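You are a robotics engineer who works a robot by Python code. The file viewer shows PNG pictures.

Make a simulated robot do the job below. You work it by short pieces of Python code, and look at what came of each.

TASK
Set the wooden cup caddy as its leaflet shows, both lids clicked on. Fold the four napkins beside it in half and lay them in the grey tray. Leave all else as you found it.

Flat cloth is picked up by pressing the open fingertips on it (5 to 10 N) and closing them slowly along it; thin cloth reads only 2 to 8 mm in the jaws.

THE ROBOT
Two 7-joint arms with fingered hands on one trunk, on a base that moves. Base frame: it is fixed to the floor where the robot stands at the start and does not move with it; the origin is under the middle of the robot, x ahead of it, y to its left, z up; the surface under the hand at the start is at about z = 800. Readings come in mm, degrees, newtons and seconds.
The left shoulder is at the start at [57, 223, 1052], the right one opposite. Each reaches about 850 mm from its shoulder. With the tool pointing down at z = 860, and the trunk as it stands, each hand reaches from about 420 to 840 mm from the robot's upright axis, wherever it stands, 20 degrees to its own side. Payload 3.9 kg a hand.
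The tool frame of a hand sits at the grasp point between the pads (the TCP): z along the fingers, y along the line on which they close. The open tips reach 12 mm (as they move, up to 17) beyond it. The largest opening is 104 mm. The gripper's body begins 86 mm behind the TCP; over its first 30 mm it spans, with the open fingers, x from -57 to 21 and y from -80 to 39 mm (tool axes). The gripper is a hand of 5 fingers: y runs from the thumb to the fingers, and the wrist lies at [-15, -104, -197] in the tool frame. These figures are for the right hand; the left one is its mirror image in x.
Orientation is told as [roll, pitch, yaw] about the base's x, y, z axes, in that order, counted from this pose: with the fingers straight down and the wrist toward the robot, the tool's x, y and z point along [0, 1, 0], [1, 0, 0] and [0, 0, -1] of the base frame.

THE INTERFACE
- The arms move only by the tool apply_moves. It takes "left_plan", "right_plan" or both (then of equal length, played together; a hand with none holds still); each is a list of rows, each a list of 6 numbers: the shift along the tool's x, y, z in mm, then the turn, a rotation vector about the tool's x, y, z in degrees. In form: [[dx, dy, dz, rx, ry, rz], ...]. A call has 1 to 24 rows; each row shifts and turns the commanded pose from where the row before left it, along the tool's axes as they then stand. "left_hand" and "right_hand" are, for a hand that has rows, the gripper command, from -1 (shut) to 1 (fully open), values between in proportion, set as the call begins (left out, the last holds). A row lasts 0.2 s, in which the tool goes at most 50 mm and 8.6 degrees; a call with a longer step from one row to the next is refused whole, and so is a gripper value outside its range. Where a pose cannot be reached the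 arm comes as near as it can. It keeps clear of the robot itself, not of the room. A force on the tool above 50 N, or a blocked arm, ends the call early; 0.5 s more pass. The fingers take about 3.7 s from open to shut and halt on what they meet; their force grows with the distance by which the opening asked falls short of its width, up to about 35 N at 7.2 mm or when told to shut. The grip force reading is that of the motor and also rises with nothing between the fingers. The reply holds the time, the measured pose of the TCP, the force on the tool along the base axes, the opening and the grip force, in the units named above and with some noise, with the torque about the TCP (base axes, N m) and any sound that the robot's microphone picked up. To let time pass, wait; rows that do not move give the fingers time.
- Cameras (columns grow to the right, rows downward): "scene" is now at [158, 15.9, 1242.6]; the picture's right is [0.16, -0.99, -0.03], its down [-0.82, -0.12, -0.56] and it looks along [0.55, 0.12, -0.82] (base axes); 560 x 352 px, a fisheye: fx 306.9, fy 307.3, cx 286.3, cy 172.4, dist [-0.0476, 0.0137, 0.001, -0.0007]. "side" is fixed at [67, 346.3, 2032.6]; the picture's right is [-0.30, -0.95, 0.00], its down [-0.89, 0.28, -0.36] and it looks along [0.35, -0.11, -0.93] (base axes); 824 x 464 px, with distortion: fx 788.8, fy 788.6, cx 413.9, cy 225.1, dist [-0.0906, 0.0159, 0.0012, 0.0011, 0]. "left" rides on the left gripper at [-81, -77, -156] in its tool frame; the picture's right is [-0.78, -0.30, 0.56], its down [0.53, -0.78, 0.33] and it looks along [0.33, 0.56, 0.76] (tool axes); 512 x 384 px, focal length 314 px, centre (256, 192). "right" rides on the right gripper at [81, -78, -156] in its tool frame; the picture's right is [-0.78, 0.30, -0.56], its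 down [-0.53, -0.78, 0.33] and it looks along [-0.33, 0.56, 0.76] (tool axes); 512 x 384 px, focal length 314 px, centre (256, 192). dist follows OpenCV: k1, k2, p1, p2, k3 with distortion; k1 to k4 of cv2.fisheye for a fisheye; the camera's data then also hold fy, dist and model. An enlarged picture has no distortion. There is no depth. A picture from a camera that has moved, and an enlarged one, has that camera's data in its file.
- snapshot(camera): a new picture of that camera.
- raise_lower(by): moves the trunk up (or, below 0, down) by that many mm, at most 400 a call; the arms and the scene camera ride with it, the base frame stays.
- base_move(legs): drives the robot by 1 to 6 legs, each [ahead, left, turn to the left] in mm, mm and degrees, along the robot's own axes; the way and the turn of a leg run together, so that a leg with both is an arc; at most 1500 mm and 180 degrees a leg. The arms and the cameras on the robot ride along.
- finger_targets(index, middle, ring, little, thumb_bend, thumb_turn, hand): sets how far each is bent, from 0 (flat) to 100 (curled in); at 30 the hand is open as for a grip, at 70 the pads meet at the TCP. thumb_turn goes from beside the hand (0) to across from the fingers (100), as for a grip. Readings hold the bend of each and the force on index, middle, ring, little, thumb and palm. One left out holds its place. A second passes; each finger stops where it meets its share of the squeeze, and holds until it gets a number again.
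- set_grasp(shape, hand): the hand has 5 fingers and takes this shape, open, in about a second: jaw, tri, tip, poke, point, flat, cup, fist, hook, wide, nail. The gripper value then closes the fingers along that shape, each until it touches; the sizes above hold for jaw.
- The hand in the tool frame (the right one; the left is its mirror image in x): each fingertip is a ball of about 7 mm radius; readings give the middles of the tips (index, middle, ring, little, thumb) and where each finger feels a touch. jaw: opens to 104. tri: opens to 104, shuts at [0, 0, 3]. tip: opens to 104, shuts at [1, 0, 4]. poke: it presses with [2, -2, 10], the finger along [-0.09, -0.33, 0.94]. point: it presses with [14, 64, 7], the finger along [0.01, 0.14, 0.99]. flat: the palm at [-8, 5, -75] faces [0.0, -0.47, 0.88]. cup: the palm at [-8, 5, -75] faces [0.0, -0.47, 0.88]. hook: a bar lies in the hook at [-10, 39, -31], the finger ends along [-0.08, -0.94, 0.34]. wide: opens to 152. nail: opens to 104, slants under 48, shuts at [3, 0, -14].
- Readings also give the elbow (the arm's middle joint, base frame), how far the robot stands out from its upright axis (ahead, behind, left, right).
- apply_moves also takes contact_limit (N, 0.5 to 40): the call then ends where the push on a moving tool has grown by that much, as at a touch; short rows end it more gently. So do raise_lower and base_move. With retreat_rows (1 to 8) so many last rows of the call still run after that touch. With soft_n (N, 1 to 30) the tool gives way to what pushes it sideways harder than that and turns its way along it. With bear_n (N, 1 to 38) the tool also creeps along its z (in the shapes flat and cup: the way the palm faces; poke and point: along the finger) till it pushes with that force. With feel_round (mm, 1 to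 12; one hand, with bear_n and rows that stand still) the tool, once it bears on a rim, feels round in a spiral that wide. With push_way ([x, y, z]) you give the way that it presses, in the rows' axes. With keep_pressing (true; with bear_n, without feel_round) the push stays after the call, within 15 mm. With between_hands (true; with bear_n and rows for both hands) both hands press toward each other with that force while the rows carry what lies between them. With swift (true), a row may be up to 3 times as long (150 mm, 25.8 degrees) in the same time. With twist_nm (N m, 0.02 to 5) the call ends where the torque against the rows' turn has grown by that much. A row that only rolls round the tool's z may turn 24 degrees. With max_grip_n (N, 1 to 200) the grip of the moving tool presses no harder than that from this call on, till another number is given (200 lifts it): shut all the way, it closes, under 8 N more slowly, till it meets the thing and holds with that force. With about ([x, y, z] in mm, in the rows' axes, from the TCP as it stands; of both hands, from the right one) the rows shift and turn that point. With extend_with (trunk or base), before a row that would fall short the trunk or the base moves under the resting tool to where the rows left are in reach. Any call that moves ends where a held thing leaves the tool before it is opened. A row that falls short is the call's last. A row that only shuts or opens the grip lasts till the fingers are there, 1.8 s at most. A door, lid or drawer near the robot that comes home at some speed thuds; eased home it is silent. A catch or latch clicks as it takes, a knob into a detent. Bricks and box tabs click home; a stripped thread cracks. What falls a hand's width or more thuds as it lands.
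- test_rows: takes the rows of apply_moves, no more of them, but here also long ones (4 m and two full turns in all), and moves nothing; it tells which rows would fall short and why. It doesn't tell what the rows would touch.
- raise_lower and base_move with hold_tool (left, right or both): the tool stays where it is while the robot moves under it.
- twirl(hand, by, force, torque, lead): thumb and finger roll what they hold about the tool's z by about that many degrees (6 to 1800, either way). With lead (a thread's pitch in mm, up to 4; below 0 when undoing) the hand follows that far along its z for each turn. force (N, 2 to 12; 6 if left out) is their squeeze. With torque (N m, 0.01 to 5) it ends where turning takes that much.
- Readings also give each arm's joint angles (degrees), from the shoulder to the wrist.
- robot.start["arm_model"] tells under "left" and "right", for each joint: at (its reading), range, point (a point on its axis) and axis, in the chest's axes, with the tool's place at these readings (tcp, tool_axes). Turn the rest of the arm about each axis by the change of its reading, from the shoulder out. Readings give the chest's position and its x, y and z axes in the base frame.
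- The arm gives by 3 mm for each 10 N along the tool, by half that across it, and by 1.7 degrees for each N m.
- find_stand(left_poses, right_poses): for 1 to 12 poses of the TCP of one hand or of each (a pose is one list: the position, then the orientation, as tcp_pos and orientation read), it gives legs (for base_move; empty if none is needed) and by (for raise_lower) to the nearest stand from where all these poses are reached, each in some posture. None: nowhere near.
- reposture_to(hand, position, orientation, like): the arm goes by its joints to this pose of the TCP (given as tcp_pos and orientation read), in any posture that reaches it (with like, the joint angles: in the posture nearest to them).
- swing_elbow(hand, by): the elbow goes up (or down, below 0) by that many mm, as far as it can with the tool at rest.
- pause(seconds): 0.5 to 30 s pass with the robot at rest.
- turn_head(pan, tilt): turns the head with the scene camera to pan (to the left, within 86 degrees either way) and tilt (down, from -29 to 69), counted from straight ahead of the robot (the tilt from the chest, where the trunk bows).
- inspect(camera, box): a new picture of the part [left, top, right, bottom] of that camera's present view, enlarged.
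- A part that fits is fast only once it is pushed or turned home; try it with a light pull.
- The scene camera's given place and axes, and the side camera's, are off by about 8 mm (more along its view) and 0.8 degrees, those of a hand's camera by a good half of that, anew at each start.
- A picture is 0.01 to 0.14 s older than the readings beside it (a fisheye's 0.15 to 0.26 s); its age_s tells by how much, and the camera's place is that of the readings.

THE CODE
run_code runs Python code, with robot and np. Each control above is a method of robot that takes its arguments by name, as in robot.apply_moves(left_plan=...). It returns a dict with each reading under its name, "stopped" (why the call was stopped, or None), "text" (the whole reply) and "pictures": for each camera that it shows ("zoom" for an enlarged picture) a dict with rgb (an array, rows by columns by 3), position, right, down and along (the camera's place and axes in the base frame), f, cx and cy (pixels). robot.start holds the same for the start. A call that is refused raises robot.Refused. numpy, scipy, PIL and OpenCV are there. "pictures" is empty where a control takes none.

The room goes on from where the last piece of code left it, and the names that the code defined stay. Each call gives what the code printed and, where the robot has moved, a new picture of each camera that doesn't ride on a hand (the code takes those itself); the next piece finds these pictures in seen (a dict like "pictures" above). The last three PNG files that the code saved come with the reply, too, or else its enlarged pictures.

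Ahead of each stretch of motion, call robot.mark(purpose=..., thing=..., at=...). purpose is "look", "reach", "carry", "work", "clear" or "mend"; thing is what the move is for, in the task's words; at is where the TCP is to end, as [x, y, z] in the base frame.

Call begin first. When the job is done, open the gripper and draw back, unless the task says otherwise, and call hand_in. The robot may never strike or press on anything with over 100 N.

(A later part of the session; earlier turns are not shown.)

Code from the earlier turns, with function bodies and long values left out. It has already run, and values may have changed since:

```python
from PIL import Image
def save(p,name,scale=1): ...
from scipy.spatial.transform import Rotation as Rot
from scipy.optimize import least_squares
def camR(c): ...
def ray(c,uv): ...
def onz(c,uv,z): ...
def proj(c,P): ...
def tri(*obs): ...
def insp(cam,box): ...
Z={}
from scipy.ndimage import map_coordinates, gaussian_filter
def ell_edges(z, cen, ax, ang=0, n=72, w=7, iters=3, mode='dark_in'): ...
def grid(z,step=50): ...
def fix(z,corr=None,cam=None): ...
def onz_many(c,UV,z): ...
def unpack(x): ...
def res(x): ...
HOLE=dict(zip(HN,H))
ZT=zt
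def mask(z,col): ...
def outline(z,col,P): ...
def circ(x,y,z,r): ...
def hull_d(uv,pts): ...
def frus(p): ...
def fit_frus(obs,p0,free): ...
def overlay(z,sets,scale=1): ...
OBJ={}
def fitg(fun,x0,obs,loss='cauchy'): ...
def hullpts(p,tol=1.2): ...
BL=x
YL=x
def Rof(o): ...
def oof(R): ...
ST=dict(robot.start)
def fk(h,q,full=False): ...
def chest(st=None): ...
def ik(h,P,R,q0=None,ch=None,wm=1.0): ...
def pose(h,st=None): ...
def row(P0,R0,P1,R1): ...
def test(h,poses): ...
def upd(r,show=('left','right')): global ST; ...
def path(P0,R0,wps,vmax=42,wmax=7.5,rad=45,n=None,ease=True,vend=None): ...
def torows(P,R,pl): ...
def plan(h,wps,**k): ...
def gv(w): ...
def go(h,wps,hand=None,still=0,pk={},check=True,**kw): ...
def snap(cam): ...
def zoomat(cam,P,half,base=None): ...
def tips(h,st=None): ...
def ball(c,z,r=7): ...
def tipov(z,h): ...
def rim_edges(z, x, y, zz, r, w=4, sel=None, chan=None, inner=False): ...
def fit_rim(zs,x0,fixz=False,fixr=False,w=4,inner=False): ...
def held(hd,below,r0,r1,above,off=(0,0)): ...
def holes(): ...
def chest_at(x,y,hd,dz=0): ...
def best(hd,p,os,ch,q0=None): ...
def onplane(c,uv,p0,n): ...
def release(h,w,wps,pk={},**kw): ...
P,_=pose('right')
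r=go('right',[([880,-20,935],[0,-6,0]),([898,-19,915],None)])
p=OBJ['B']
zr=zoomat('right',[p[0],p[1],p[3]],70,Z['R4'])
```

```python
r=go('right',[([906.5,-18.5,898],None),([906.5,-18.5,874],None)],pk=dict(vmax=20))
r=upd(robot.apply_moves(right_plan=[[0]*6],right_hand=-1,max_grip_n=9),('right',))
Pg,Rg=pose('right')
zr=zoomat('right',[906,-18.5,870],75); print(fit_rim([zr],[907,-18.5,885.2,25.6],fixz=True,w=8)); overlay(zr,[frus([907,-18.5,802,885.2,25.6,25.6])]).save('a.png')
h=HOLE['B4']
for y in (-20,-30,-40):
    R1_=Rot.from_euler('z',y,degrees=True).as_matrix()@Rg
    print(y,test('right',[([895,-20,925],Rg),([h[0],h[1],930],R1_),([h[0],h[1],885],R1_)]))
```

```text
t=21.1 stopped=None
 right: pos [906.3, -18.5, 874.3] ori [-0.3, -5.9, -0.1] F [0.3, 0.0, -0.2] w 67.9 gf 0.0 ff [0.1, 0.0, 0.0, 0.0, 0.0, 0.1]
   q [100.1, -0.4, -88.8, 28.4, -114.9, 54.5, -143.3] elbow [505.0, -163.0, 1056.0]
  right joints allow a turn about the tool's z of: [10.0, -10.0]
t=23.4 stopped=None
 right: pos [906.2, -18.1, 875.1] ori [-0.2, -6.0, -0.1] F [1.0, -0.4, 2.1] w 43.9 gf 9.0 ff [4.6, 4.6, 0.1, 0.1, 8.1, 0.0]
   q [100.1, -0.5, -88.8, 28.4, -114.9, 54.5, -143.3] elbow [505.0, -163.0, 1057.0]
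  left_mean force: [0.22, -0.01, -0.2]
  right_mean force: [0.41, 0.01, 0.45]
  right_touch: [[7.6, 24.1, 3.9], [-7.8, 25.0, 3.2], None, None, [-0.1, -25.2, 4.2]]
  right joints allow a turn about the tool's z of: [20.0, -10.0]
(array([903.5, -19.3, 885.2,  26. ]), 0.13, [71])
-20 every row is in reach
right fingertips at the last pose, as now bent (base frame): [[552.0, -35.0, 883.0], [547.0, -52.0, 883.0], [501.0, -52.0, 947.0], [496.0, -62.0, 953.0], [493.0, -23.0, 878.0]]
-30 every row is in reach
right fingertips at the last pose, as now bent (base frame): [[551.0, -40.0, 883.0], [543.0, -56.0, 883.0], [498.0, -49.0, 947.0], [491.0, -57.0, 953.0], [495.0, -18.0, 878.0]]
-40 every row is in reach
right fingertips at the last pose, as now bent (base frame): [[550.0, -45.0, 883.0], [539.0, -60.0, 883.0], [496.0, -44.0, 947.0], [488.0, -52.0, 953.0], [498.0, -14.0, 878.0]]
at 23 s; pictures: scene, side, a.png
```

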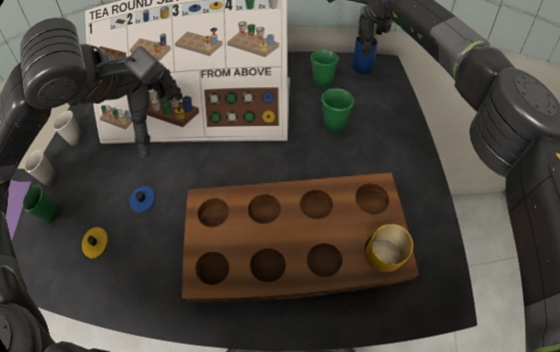

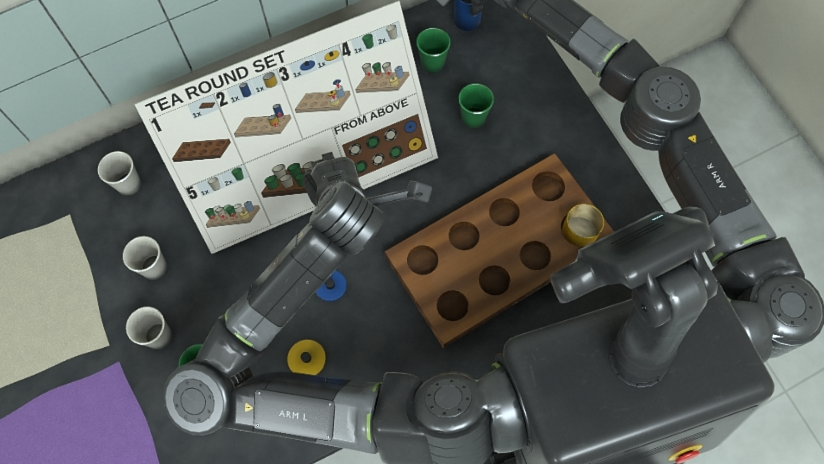

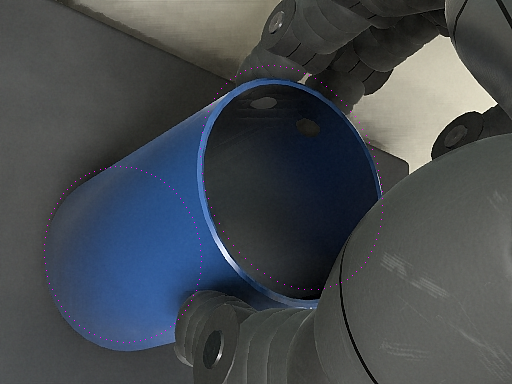

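```python
RB4=Rot.from_euler('z',-30,degrees=True).as_matrix()@Rg
robot.mark(purpose='carry',thing='blue canister',at=[h[0],h[1],887])
r=go('right',[([900,-20,925],Rg),([700,-50,940],Rot.from_euler('z',-12,degrees=True).as_matrix()@Rg),([h[0]+2,h[1]-1,935],RB4),([h[0]+2,h[1]-1,920],RB4)],pk=dict(rad=40))
Z['R5']=snap('right'); P,R=pose('right')
Z['R5z']=zoomat('right',P-[0,0,30],80,Z['R5']); Z['scene_B5']=zoomat('scene',P-[0,0,30],55); Z['side_B5']=zoomat('side',P-[0,0,30],45)
for k,f in [('R5z','a.png'),('scene_B5','b.png'),('side_B5','c.png')]: overlay(Z[k],holes()+[held('right',73,25.7,25.7,10,(0,-2))]).save(f)
```

```text
t=27.1 stopped=None
 right: pos [523.8, -34.7, 918.7] ori [-0.1, -5.9, -30.0] F [0.5, 0.1, -0.5] w 43.7 gf 8.7 ff [4.4, 4.2, 0.0, 0.0, 8.4, 0.0]
   q [131.3, 17.6, -106.3, 129.0, -99.1, 98.4, -43.3] elbow [451.0, -266.0, 1214.0]
  right_touch: [[7.1, 24.1, 3.5], [-8.8, 23.8, 3.3], None, None, [-0.9, -25.6, 4.4]]
  right joints allow a turn about the tool's z of: [260.0, -100.0]
at 27 s; pictures: scene, side, a.png, b.png, c.png
```

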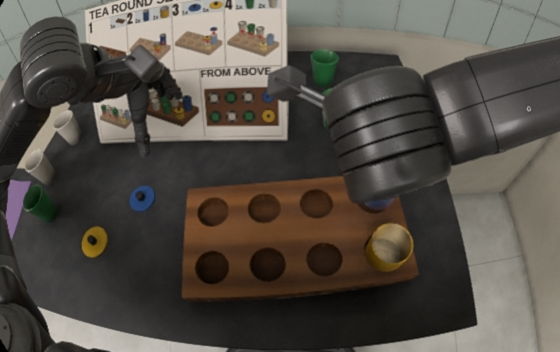

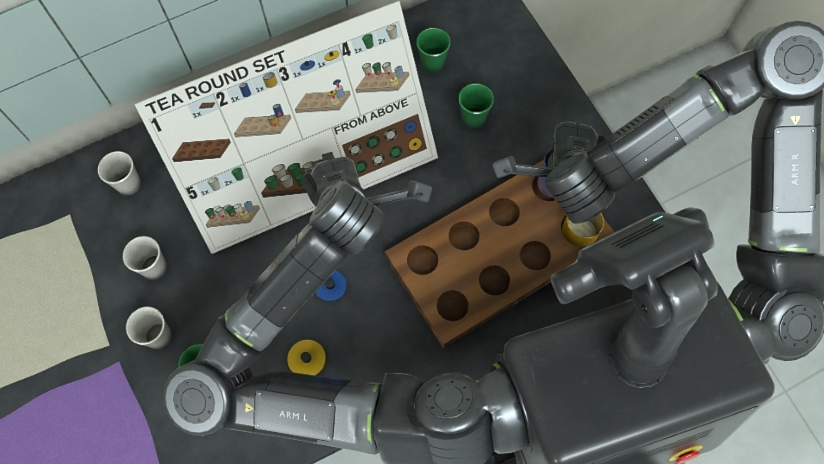

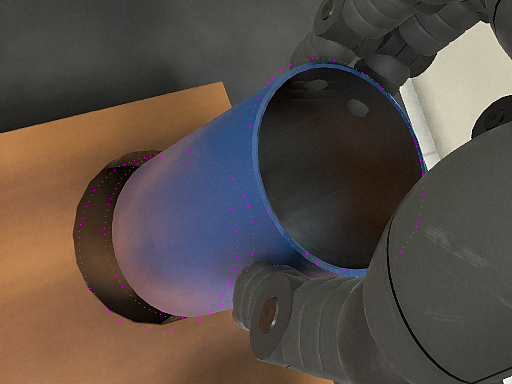

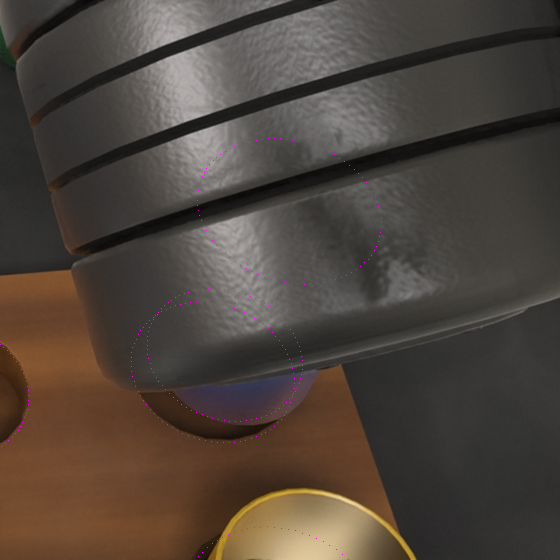

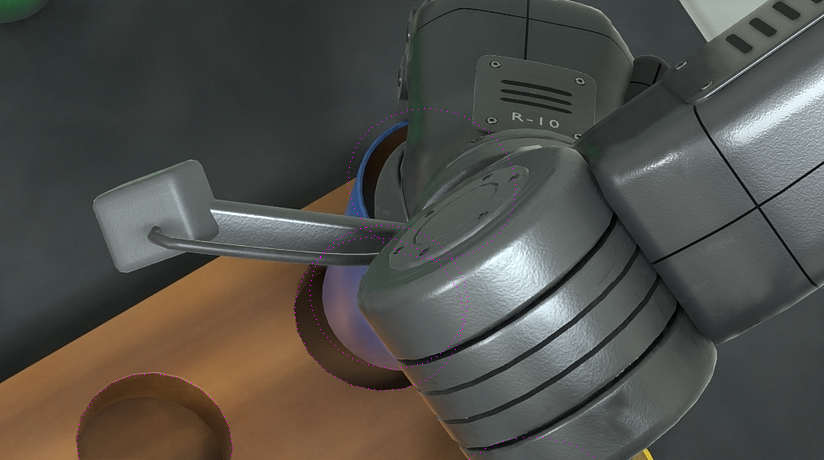

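```python
np.set_printoptions(precision=1)
def arcfit(z,pts,zz,r,x0):
    c=fix(z); Q,t=onz_many(c,pts,zz)
    s=least_squares(lambda v:np.hypot(*(Q[:,:2]-v).T)-r,x0,loss='soft_l1',f_scale=0.3); return s.x,round(float(np.abs(s.fun).max()),2)
def arc_edges(z,x,y,zz,r,w,a0,a1,sign=-1,chan=None):
    c=fix(z); g=gaussian_filter(z['rgb'].astype(float).sum(2)/3 if chan is None else chan.astype(float),0.7)
    t=np.radians(np.linspace(a0,a1,50)); mk=lambda rr: proj(c,np.c_[x+rr*np.cos(t),y+rr*np.sin(t),np.full(50,zz)])
    A,B=mk(r-w),mk(r+w); s=np.linspace(0,1,81); out=[]
    for a,b in zip(A,B):
        q=a+s[:,None]*(b-a); d=sign*np.gradient(map_coordinates(g,[q[:,1],q[:,0]],order=1)); i=np.argmax(d)
        if 0<i<80: out.append(q[i])
    return np.array(out)
P,R=pose('right'); print(P)
print('top',fit_rim([Z['R5z']],[522,-34,P[2]+10,25.7],fixz=True,w=6),fit_rim([Z['R5z']],[522,-34,P[2]+10,25.7],fixr=True,w=6))
for k,a0,a1 in [('R5z',60,190),('scene_B5',140,230),('side_B5',95,175)]:
    z=Z[k]
    e1=arc_edges(z,521.5,-36,P[2]-73,25.7,4,a0,a1,-1,z['rgb'][...,2]); e2=arc_edges(z,h[0],h[1],ZT,h[2],3,a0,a1 if k!='scene_B5' else 205,1,z['rgb'][...,0])
    print(k,'foot',arcfit(z,e1,P[2]-73,25.7,[521,-35]),'well',arcfit(z,e2,ZT,h[2],h[:2]),h[:2])
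```

```text
[523.8 -34.7 918.7]
top (array([520.9, -34.4, 928.7,  26. ]), 0.14, [69]) (array([520.4, -32.8, 930.6,  25.7]), 0.13, [69])
R5z foot (array([522.2, -35.7]), 0.15) well (array([524.1, -30.4]), 0.27) [521.7 -32.2]
scene_B5 foot (array([521.1, -36.6]), 0.19) well (array([522.9, -31.7]), 0.36) [521.7 -32.2]
side_B5 foot (array([520.5, -36.8]), 3.9) well (array([522. , -31.8]), 0.26) [521.7 -32.2]
at 27 s; pictures: none, as the robot has not moved
```

```python
T=P[:2]+[1.8,5.0]
r=go('right',[([T[0],T[1],913],None),([T[0],T[1],881],None)],pk=dict(vmax=5,ease=False,rad=3),contact_limit=4)
z=zoomat('right',pose('right')[0]-[0,0,30],90); overlay(z,holes()).save('a.png')
```

```text
t=29.4 stopped=stopped in row 8 (right hand): the force on the tool changed by as much as was asked; the commanded pose now lies on the row's line, as far along as the tool got
 right: pos [526.1, -29.7, 886.9] ori [-0.1, -5.8, -30.0] F [0.3, -0.1, 0.0] w 44.2 gf 9.1 ff [4.5, 4.3, 0.0, 0.0, 8.3, 0.0]
   q [127.5, 15.3, -109.4, 128.8, -103.3, 97.5, -39.9] elbow [465.0, -254.0, 1196.0]
  right_touch: [[7.3, 23.8, 3.9], [-7.9, 26.2, 3.4], None, None, [-2.1, -25.0, 3.7]]
  right joints allow a turn about the tool's z of: [260.0, -100.0]
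  stopped in row 8 (right hand): the force on the tool changed by as much as was asked; the commanded pose now lies on the row's line, as far along as the tool got
at 29 s; pictures: scene, side, a.png
```

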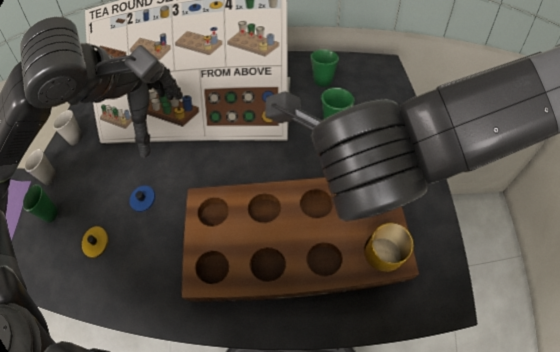

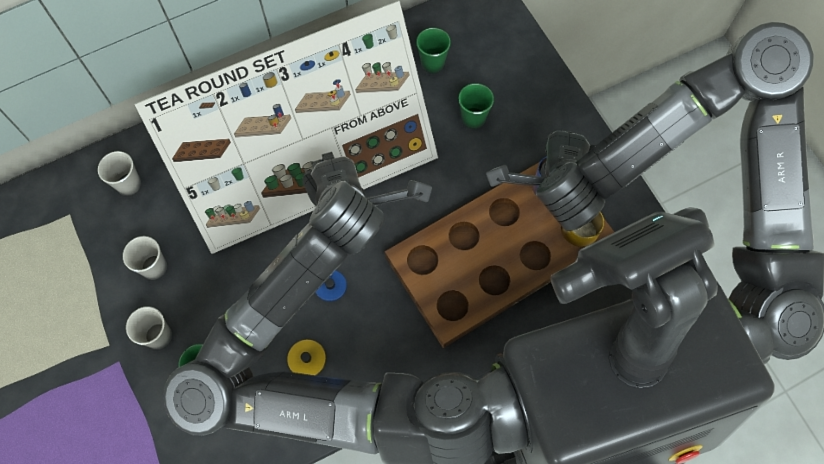

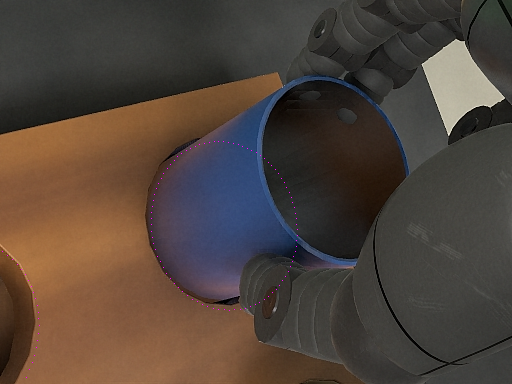

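```python
for y in (-25,-40,-55):
    print(y,'blue',test('left',[([473,362,860],[0,0,y]),([473,362,818],[0,0,y]),([473,362,900],[0,0,y]),([522,-32,950],[0,0,-40]),([522,-32,905],[0,0,-40])]).split('\n')[0])
    print(y,'yel',test('left',[([368,429,860],[0,0,y]),([368,429,818],[0,0,y]),([368,429,900],[0,0,y]),([450,200,930],[0,0,-55]),([435,-55,930],[0,0,-45]),([435,-55,880],[0,0,-45])]).split('\n')[0])
    for p in ([473,362,818],[368,429,818],[450,200,930],[522,-32,910],[435,-55,880]):
        q,e,m,el=ik('left',p,Rof([0,0,y])); print('    ',p,round(e),round(m),q.round(),el.round())
```

```text
-25 blue left hand would fall short: row 4, 5 (row 4: the arm would meet the other arm; short by 29.0 mm and 1.0 degrees; the last pose is in reach with the trunk moved by 150.0 mm; with extend_with the robot looks for a place from which the rows are in reach)
-25 yel left hand would fall short: row 4, 5, 6 (row 4: joint 4 at its end (1 is at the shoulder); short by 197.0 mm and 24.0 degrees; the last pose is in reach with the trunk moved by 100.0 mm; with extend_with the robot looks for a place from which the rows are in reach)
     [473, 362, 818] 0 6 [ 59. 102. -63. 138.  74. -40.  20.] [ 142.  584. 1092.]
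     [368, 429, 818] 0 3 [ 68. 130. -84. 141. 105. -27. -25.] [  14.  525. 1156.]
     [450, 200, 930] 27 1 [107.  64. -74. 143.  86. -81.  55.] [ 337.  547. 1078.]
     [522, -32, 910] 0 19 [ 96.  12. -76. 120.  57. -96.  76.] [ 501.  312. 1035.]
     [435, -55, 880] 0 15 [105.   3. -88. 129.  59. -95.  99.] [ 505.  261. 1081.]
-40 blue left hand would fall short: row 4, 5 (row 4: the arm would meet the other arm; short by 26.0 mm and 0.0 degrees; the last pose is in reach with the trunk moved by 150.0 mm; with extend_with the robot looks for a place from which the rows are in reach)
-40 yel left hand would fall short: row 4, 5, 6 (row 4: joint 4 at its end (1 is at the shoulder); short by 135.0 mm and 8.0 degrees; the last pose is in reach with the trunk moved by 100.0 mm; with extend_with the robot looks for a place from which the rows are in reach)
     [473, 362, 818] 0 11 [ 65. 101. -68. 133.  93. -41. -10.] [ 145.  586. 1082.]
     [368, 429, 818] 0 9 [ 82. 126. -89. 135. 114. -43. -45.] [  10.  538. 1105.]
     [450, 200, 930] 15 1 [104.  70. -73. 143.  90. -72.  36.] [ 309.  561. 1068.]
     [522, -32, 910] 0 24 [ 93.  16. -73. 120.  60. -88.  59.] [ 496.  334. 1022.]
     [435, -55, 880] 0 14 [ 98.   9. -83. 130.  56. -90.  79.] [ 504.  290. 1043.]
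-55 blue left hand would fall short: row 4, 5 (row 4: the arm would meet the other arm; short by 24.0 mm and 1.0 degrees; the last pose is in reach with the trunk moved by 150.0 mm; with extend_with the robot looks for a place from which the rows are in reach)
-55 yel left hand would fall short: row 5, 6 (row 5: the arm would meet the other arm; short by 120.0 mm and 4.0 degrees; the last pose is in reach with the trunk moved by 100.0 mm; with extend_with the robot looks for a place from which the rows are in reach)
     [473, 362, 818] 0 17 [ 67.  98. -68. 127. 108. -47. -35.] [ 158.  588. 1072.]
     [368, 429, 818] 0 14 [ 90. 122. -93. 130. 119. -55. -59.] [  25.  550. 1076.]
     [450, 200, 930] 0 1 [ 66.  61. -31. 143.  91. -85.  19.] [325. 544. 974.]
     [522, -32, 910] 0 26 [ 98.  21. -77. 118.  69. -74.  43.] [ 491.  358. 1046.]
     [435, -55, 880] 0 15 [ 88.  12. -75. 129.  57. -87.  57.] [497. 308. 992.]
at 29 s; pictures: scene, side
```

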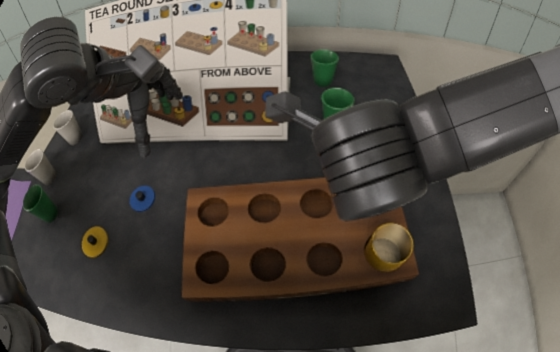

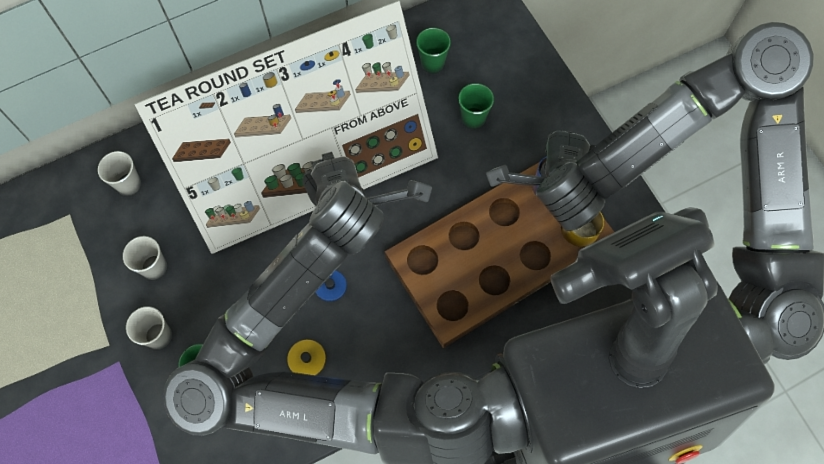

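```python
def go2(wl,wr,lh=None,rh=None,pkl={},pkr={},**kw):
    a=plan('left',wl,**pkl); b=plan('right',wr,**pkr); n=max(len(a),len(b))
    a=plan('left',wl,**{**pkl,'n':n}); b=plan('right',wr,**{**pkr,'n':n}); assert n<=24,n
    t=robot.test_rows(left_plan=a,right_plan=b)['text']
    if 'would fall short' in t: print(t); raise Exception('short')
    k=dict(left_plan=a,right_plan=b)
    if lh is not None:k['left_hand']=lh
    if rh is not None:k['right_hand']=rh
    return upd(robot.apply_moves(**k,**kw))
robot.mark(purpose='clear',thing='blue canister',at=[740,-130,960])
upd(robot.apply_moves(right_plan=[[0]*6],right_hand=gv(70)),('right',))
robot.mark(purpose='reach',thing='blue lid',at=[473,362,819])
upd(robot.set_grasp(shape='tri',hand='left'),('left',))
P,R=pose('right')
r=go2([([500,345,905],[0,0,-30]),([473,362,850],[0,0,-45])],[([P[0],P[1],955],None),([750,-130,965],[0,0,10])],lh=gv(40),pkr=dict(rad=30))
print(r['left_fingertips'])
Z['L1']=snap('left')
def lidm(p,dz=0): return [frus([p[0],p[1],p[2]+dz,p[3]+dz,p[4],p[4]]),frus([p[0],p[1],p[3]+dz,p[3]+dz+13,8,8])]
overlay(Z['L1'],lidm(BL)+lidm(YL)+holes()+tipov(Z['L1'],'left'),2).save('a.png')
Z['scene_bl']=zoomat('scene',[473,362,830],40); overlay(Z['scene_bl'],lidm(BL)+tipov(Z['scene_bl'],'left')).save('b.png')
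Z['scene_can']=zoomat('scene',[480,-45,870],65); save(Z['scene_can'],'c.png')
```

```text
t=31.2 stopped=None
 right: pos [526.0, -29.7, 887.2] ori [0.0, -5.9, -30.0] F [0.1, 0.1, -0.1] w 70.8 gf 0.0 ff [0.0, 0.1, 0.0, 0.0, 0.0, 0.0]
   q [127.5, 15.3, -109.4, 128.8, -103.4, 97.5, -39.9] elbow [465.0, -253.0, 1196.0]
  left_mean force: [0.23, 0.15, -0.08]
  right_mean force: [0.25, -0.02, -0.15]
  right joints allow a turn about the tool's z of: [260.0, -100.0]
t=32.1 stopped=None
 left: pos [550.3, 300.7, 936.0] ori [-0.1, 0.2, 0.1] F [0.2, 0.2, 0.2] w 102.0 gf 0.0 ff [0.1, 0.0, 0.0, 0.1, 0.0, 0.0]
   q [72.2, 64.9, -38.7, 133.7, 66.5, -98.1, 55.7] elbow [318.0, 552.0, 996.0]
t=35.4 stopped=None
 left: pos [472.1, 361.5, 851.2] ori [0.0, 0.0, -44.8] F [0.5, 0.1, 0.0] w 39.4 gf 0.1 ff [0.0, 0.1, 0.0, 0.0, 0.0, 0.0]
   q [52.2, 103.9, -49.4, 131.8, 105.4, -43.2, -19.5] elbow [143.0, 582.0, 1107.0]
 right: pos [750.0, -130.1, 964.0] ori [-0.1, 0.0, 9.8] F [0.0, -0.1, 0.0] w 70.8 gf 0.0 ff [0.0, 0.1, 0.0, 0.0, 0.1, 0.1]
   q [121.8, 38.2, -103.6, 87.3, -97.1, 62.8, -136.7] elbow [430.0, -373.0, 1149.0]
  left joints allow a turn about the tool's z of: [190.0, -30.0]
  right joints allow a turn about the tool's z of: [120.0, -20.0]
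[[-9.2, 27.0, 3.6], [8.6, 27.2, 4.0], [24.9, -6.7, -55.5], [37.2, -7.5, -62.2], [-1.1, -27.8, 3.1]]
at 35 s; pictures: scene, side, a.png, b.png, c.png
```

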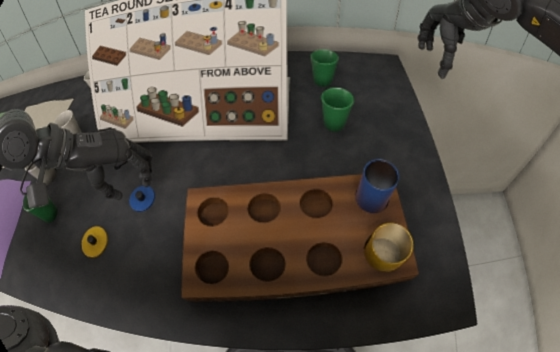

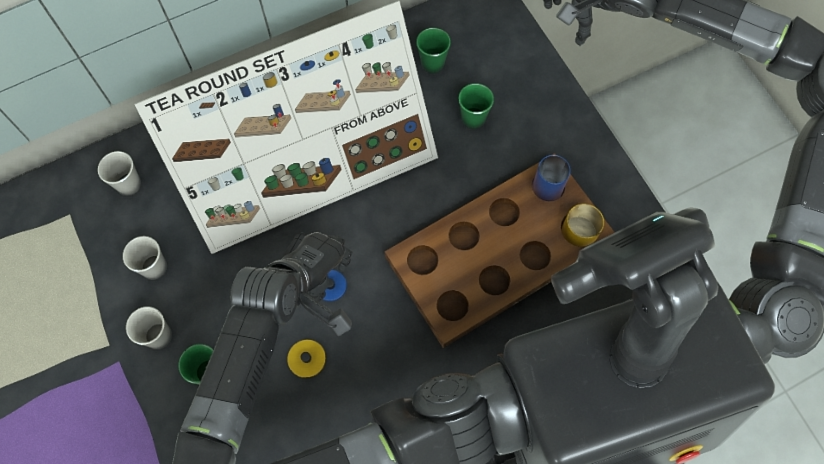

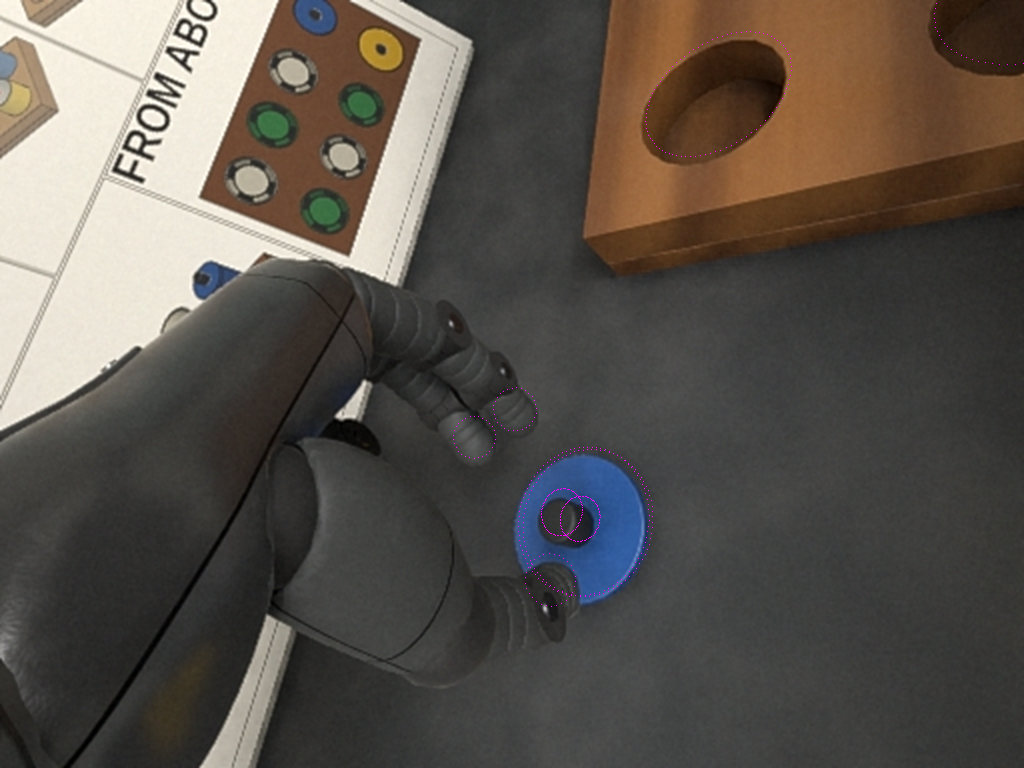

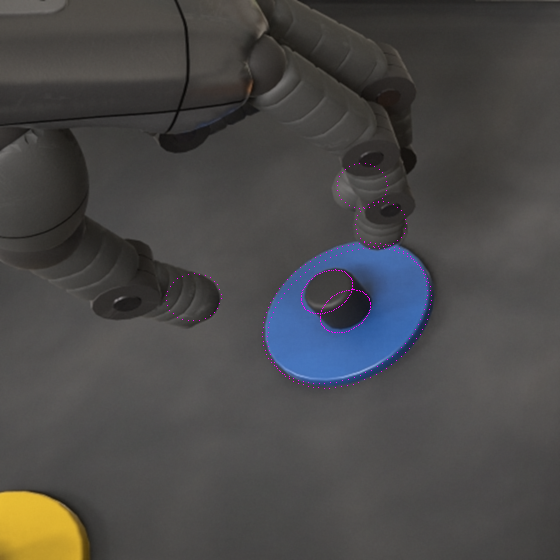

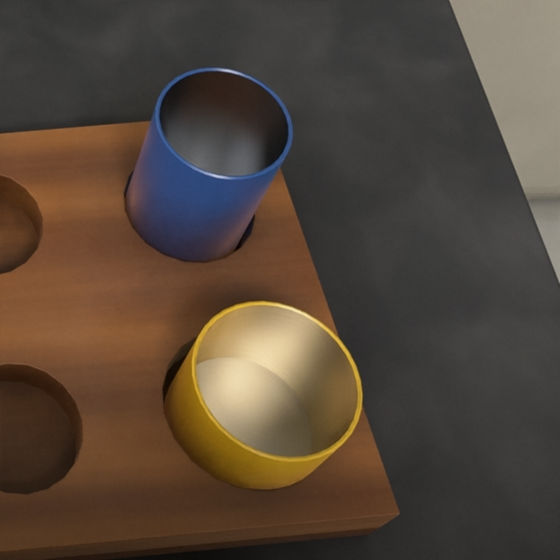

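```python
np.set_printoptions(precision=2)
Z['side_can']=zoomat('side',[480,-45,870],55)
RIM={}
for n,x0 in [('B',[522.5,-31.5,897,25.7]),('Y',[435,-55,868.5,29.7])]:
    x,e,nn=fit_rim([Z['scene_can'],Z['side_can']],x0,w=7); RIM[n]=x; print(n,x,e,nn,[fit_rim([Z[k]],x,fixz=True)[0] for k in('scene_can','side_can')])
np.set_printoptions(precision=1)
r=go('left',[([472,362.3,832],[0,0,-45])],hand=gv(27),pk=dict(vmax=10))
r=upd(robot.apply_moves(left_plan=[[0,0,3,0,0,0]]*7+[[0,0,-1,0,0,0]],contact_limit=2,retreat_rows=1),('left',))
z=zoomat('left',[472,362,815],60); overlay(z,lidm(BL)+tipov(z,'left')).save('a.png')
z=zoomat('scene',[473,362,820],30); overlay(z,lidm(BL)+tipov(z,'left')).save('b.png')
print(ST['left_fingertips'])
```

```text
B [520.89 -30.39 901.53  25.6 ] 0.15 [90, 90] [array([520.96, -30.5 , 901.53,  25.55]), array([520.83, -30.22, 901.53,  25.7 ])]
Y [432.46 -54.01 874.12  29.53] 0.12 [89, 88] [array([432.81, -54.25, 874.12,  29.29]), array([432.34, -53.93, 874.12,  29.58])]
t=36.8 stopped=None
 left: pos [472.4, 361.9, 832.5] ori [0.0, 0.0, -45.3] F [0.1, 0.1, -0.2] w 27.4 gf 0.0 ff [0.0, 0.0, 0.0, 0.1, 0.1, 0.0]
   q [50.5, 103.0, -51.7, 131.3, 103.4, -40.6, -20.6] elbow [148.0, 583.0, 1103.0]
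  left joints allow a turn about the tool's z of: [190.0, -30.0]
t=38.8 stopped=stopped in row 8 (left hand): the force on the tool changed by as much as was asked; the commanded pose now lies on the row's line, as far along as the tool got
 left: pos [472.8, 362.1, 816.1] ori [0.0, 0.0, -45.3] F [0.1, 0.1, 0.1] w 27.8 gf 0.0 ff [0.0, 0.2, 0.1, 0.0, 0.1, 0.0]
   q [48.9, 102.1, -53.4, 131.0, 101.0, -38.2, -20.5] elbow [153.0, 584.0, 1100.0]
  left joints allow a turn about the tool's z of: [190.0, -30.0]
  stopped in row 8 (left hand): the force on the tool changed by as much as was asked; the commanded pose now lies on the row's line, as far along as the tool got
[[-9.1, 20.0, 3.8], [9.0, 21.1, 4.1], [24.9, -6.7, -55.5], [36.0, -8.7, -60.6], [0.3, -23.1, 3.4]]
at 39 s; pictures: scene, side, a.png, b.png
```

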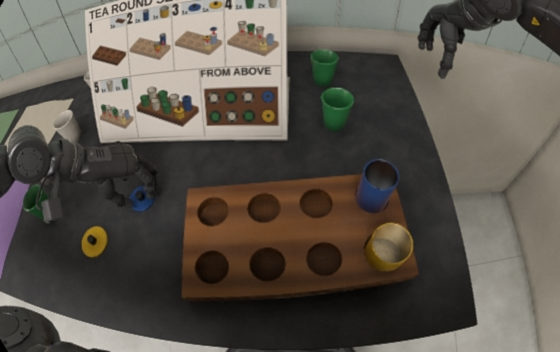

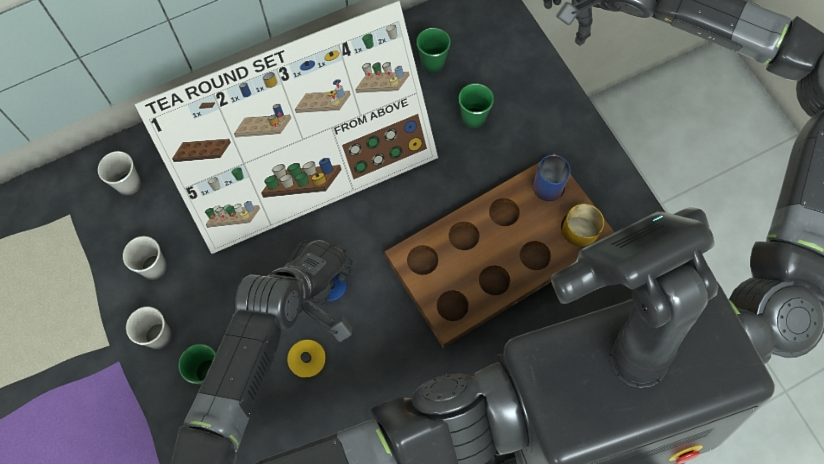

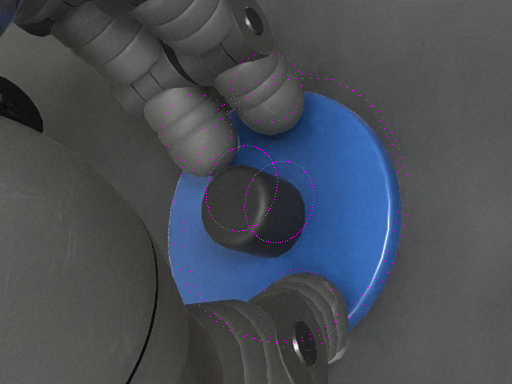

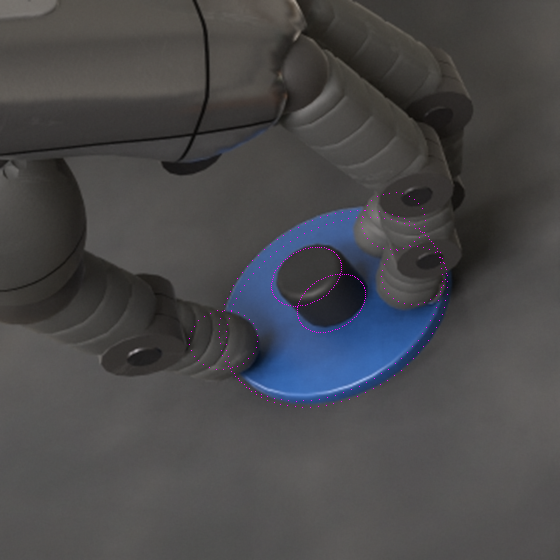

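```python
r=upd(robot.apply_moves(left_plan=[[0]*6],left_hand=-1,max_grip_n=12),('left',)); print(r['left_fingertips'])
ZG=pose('left')[0][2]
z=zoomat('left',[472,362,815],60); overlay(z,lidm(BL)+tipov(z,'left')).save('a.png'); Z['Lgrip_b']=z
for n,zz in [('B',897),('Y',868.7)]:
    print(n,[fit_rim([Z[k]],[RIM[n][0]+2,RIM[n][1],zz,RIM[n][3]],fixz=True,w=6)[0] for k in('scene_can','side_can')])
robot.mark(purpose='carry',thing='blue lid',at=[522,-31,912])
P,R=pose('left')
r=go('left',[([P[0]+4,P[1]-2,885],None),([530,200,935],[0,0,-45]),([522,-30.5,945],[0,0,-40]),([522,-30.5,926],None)],pk=dict(rad=45))
P,R=pose('left')
Z['L2']=snap('left'); Z['L2z']=zoomat('left',P-[0,0,20],75,Z['L2']); Z['scene_L2']=zoomat('scene',P-[0,0,20],40); Z['side_L2']=zoomat('side',P-[0,0,20],35)
def heldlid(r_,off=(0,0),d=10.5):
    P,R=pose('left'); c=P+R@[off[0],off[1],0]; return lidm([c[0],c[1],c[2]-d-3.3,c[2]-d,r_])
ims=[np.array(overlay(Z[k],heldlid(26)+[circ(522,-30.5,897,25.6)])) for k in('L2z','scene_L2','side_L2')]
Image.fromarray(np.hstack([np.pad(ims[0],((0,176),(0,0),(0,0))),ims[1]])).save('b.png'); Image.fromarray(ims[2]).save('c.png')
```

```text
t=40.8 stopped=None
 left: pos [472.5, 362.0, 816.0] ori [-0.1, 0.0, -45.3] F [0.2, 0.1, 0.3] w 9.1 gf 8.1 ff [1.2, 5.3, 0.0, 0.1, 7.0, 0.0]
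   q [48.9, 102.1, -53.4, 131.0, 101.0, -38.2, -20.5] elbow [153.0, 584.0, 1100.0]
  left_mean force: [0.31, 0.0, 0.49]
  left_touch: [[-2.8, 2.1, 3.6], [7.9, 6.3, 4.3], None, None, [0.4, -7.8, 3.7]]
  right_mean force: [-0.03, 0.12, -0.22]
  left joints allow a turn about the tool's z of: [190.0, -30.0]
[[-8.9, 3.9, 2.1], [9.0, 12.1, 4.4], [25.7, -6.7, -61.5], [35.9, -6.9, -66.8], [-0.9, -12.1, 1.8]]
B [array([524.2, -31.6, 897. ,  25.9]), array([522.6, -31.7, 897. ,  25.8])]
Y [array([435.1, -55.8, 868.7,  29.7]), array([434. , -55.8, 868.7,  29.7])]
t=45.1 stopped=None
 left: pos [522.4, -30.2, 925.2] ori [0.2, -0.2, -40.0] F [0.2, 0.0, -0.1] w 6.7 gf 8.6 ff [1.1, 6.3, 0.1, 0.0, 6.7, 0.0]
   q [89.5, 14.2, -66.2, 119.8, 58.8, -94.2, 55.7] elbow [496.0, 323.0, 1004.0]
  left_touch: [[-2.8, 3.4, 2.4], [8.2, 7.5, 3.7], None, None, [0.9, -6.9, 2.8]]
  left joints allow a turn about the tool's z of: [210.0, -130.0]
at 45 s; pictures: scene, side, a.png, b.png, c.png
```

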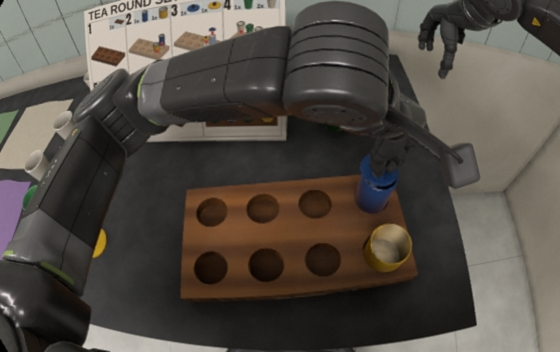

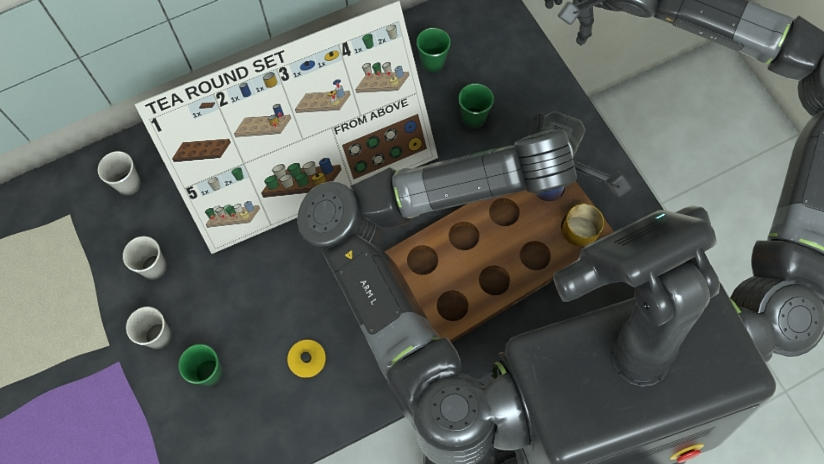

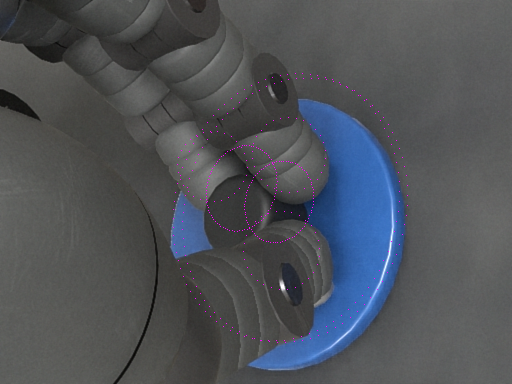

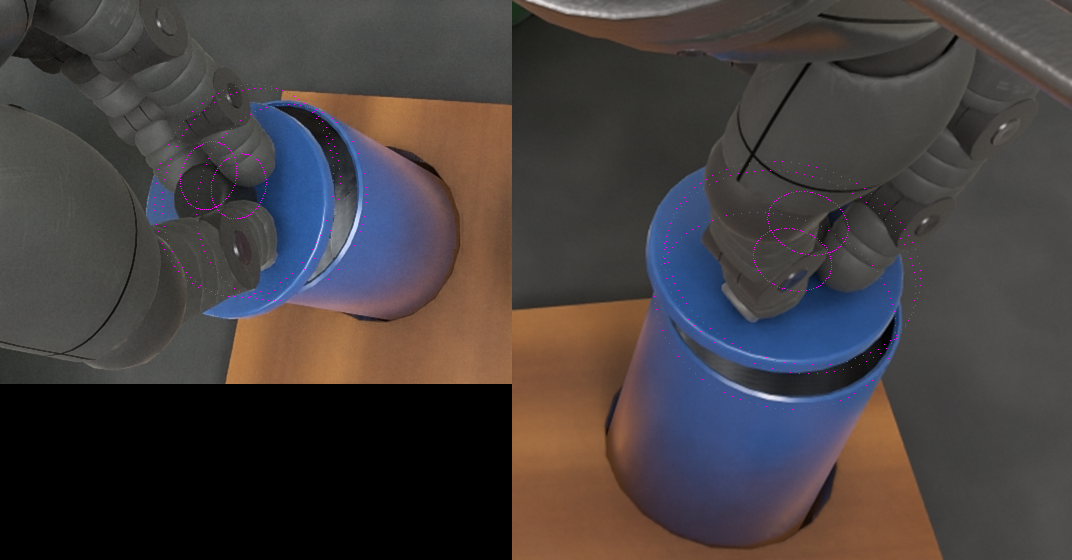

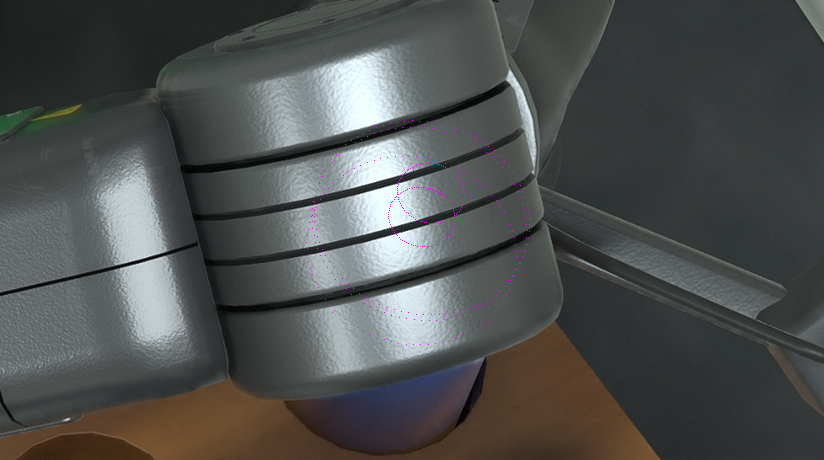

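```python
Z['L2y']=zoomat('left',[520,-27,905],52,Z['L2']); Z['scene_L2y']=zoomat('scene',[520,-27,905],24)
save(Z['L2y'],'a.png',2); save(Z['scene_L2y'],'b.png',2)
```

```text
at 45 s; pictures: a.png, b.png
```

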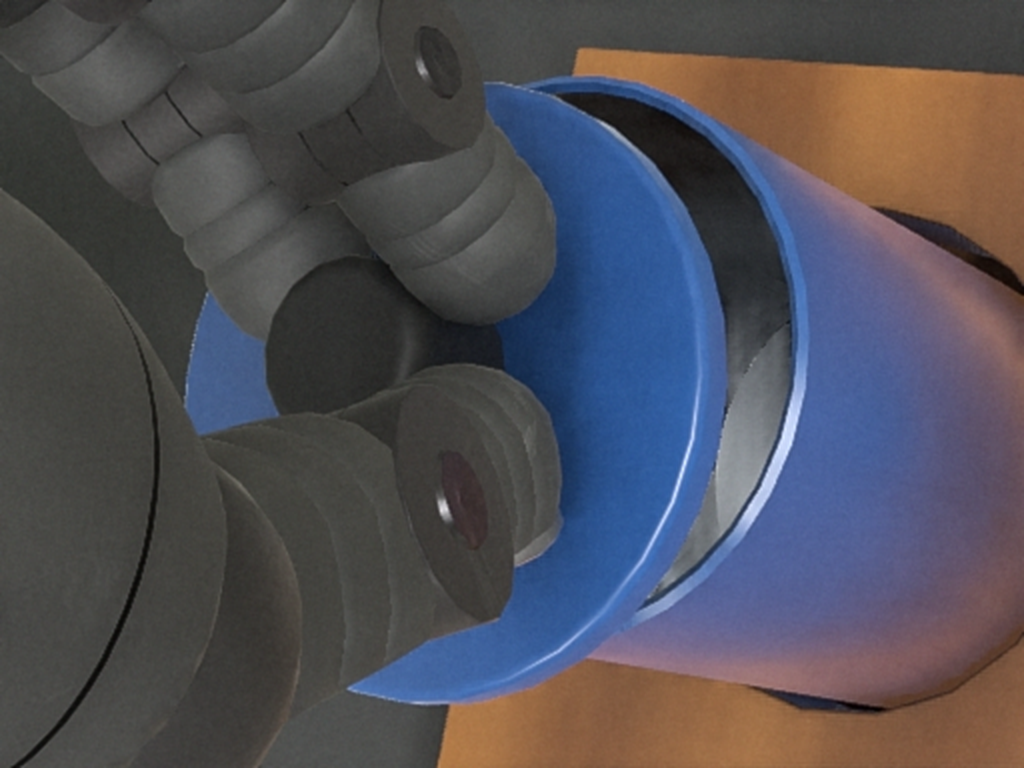

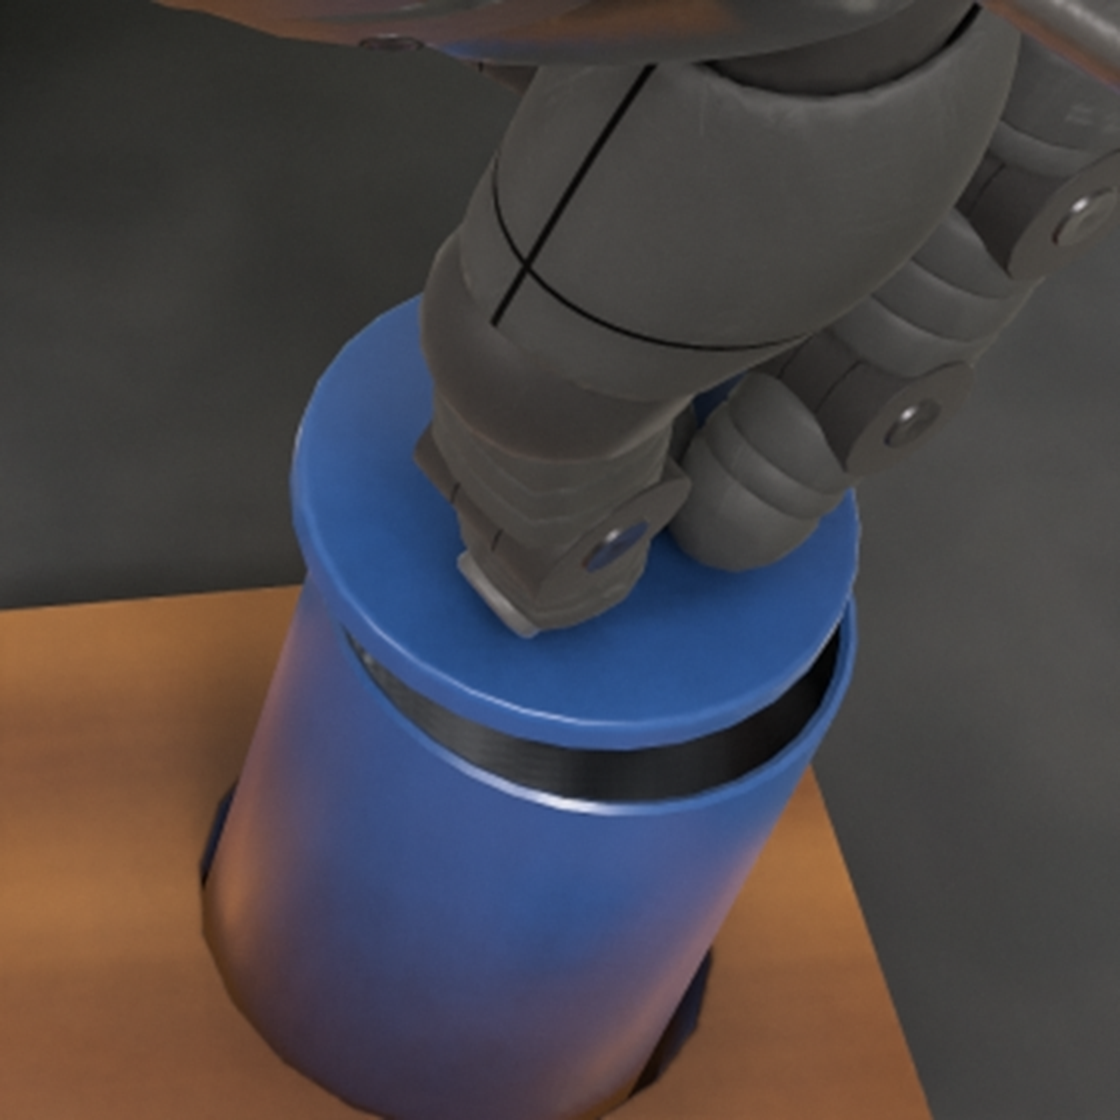

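```python
def h2(l): return (np.array(l,float)+.5)/2-.5
lidL=h2([(490,83),(532,91),(590,116),(645,156),(685,205),(712,265),(726,330),(726,395),(714,470),(696,530),(660,585),(620,632),(560,672),(500,697),(440,704),(390,700),(352,691),(187,390),(194,335),(207,293)])
rimL=h2([(560,78),(610,76),(660,92),(710,118),(750,158),(785,215),(805,280),(807,350),(801,410),(785,465),(755,525),(715,572),(670,606)])
lidS=h2([(418,295),(362,330),(320,378),(297,432),(291,485),(299,545),(335,615),(385,668),(450,710),(520,738),(600,750),(680,741),(750,715),(810,665),(850,595),(860,535),(856,495)])
rimS=h2([(372,698),(430,753),(500,790),(570,811),(630,816),(700,806),(765,777),(820,728),(850,672),(857,630)])
def lidshape(x,r_=26.1,t=3.3):
    Rr=Rot.from_rotvec([x[3],x[4],0],degrees=True).as_matrix()
    return np.vstack([circ(0,0,0,r_),circ(0,0,-t,r_)])@Rr.T+x[:3]
def fitlid(obs,x0,r_,free):
    x0=np.array(x0,float); fz=[(fix(z),p) for z,p in obs]
    def f(v):
        x=x0.copy();x[free]=v; return np.concatenate([hull_d(proj(c,lidshape(x,r_)),p) for c,p in fz])
    s=least_squares(f,x0[free]+1e-2,loss='soft_l1',x_scale=1,diff_step=None,method='trf',jac='3-point'); x=x0.copy();x[free]=s.x; return x,round(float(np.abs(s.fun).mean()),2)
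np.set_printoptions(precision=2)
P,R=pose('left'); print(P)
for nm,obs in [('hand',[(Z['L2y'],lidL)]),('scene',[(Z['scene_L2y'],lidS)]),('both',[(Z['L2y'],lidL),(Z['scene_L2y'],lidS)])]:
    print(nm,fitlid(obs,[523,-26,914,0,0],26.1,[0,1,2,3,4]),fitlid(obs,[523,-26,914,0,0],26.1,[0,1]))
for zz in (897,899,901):
    print(zz,arcfit(Z['L2y'],rimL,zz,25.7,[522,-30]),arcfit(Z['scene_L2y'],rimS,zz,25.7,[522,-30]))
```

```text
[522.4 -30.2 925.2]
hand (array([522.07, -25.27, 914.6 ,   0.24,  -1.93]), 0.42) (array([522.19, -25.27, 914.  ,   0.  ,   0.  ]), 1.17)
scene (array([521.83, -26.22, 915.8 ,  -0.01,  -1.3 ]), 0.25) (array([522.82, -26.55, 914.  ,   0.  ,   0.  ]), 0.83)
both (array([520.62, -25.73, 917.24,   0.05,  -0.13]), 1.02) (array([522.28, -25.52, 914.  ,   0.  ,   0.  ]), 2.61)
897 (array([523.28, -30.93]), 0.34) (array([524.06, -31.36]), 0.34)
899 (array([522.3 , -30.83]), 0.22) (array([522.83, -30.84]), 0.25)
901 (array([521.31, -30.71]), 0.28) (array([521.59, -30.31]), 0.22)
at 45 s; pictures: none, as the robot has not moved
```

```python
np.set_printoptions(precision=1)
T=P[:2]+[0.6,-5.2]
r=go('left',[([T[0],T[1],920],None),([T[0],T[1],904],None)],pk=dict(vmax=3.5,ease=False,rad=2),contact_limit=3)
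z=zoomat('left',[522,-31,900],52); save(z,'a.png',2); z2=zoomat('scene',[522,-31,900],24); save(z2,'b.png',1)
```

```text
t=46.8 stopped=stopped in row 6 (left hand): the force on the tool changed by as much as was asked; the commanded pose now lies on the row's line, as far along as the tool got
 left: pos [522.7, -36.1, 914.2] ori [0.2, -0.1, -40.0] F [-0.1, 0.2, 1.0] w 8.2 gf 11.8 ff [1.0, 8.7, 0.1, 0.0, 10.2, 0.0]
   q [88.4, 13.5, -67.5, 119.4, 57.0, -93.4, 55.9] elbow [496.0, 319.0, 997.0]
  left_touch: [[-3.4, 2.3, 3.1], [8.6, 8.2, 4.3], None, None, [0.8, -7.1, 3.9]]
  left joints allow a turn about the tool's z of: [210.0, -130.0]
  stopped in row 6 (left hand): the force on the tool changed by as much as was asked; the commanded pose now lies on the row's line, as far along as the tool got
at 47 s; pictures: scene, side, a.png, b.png
```

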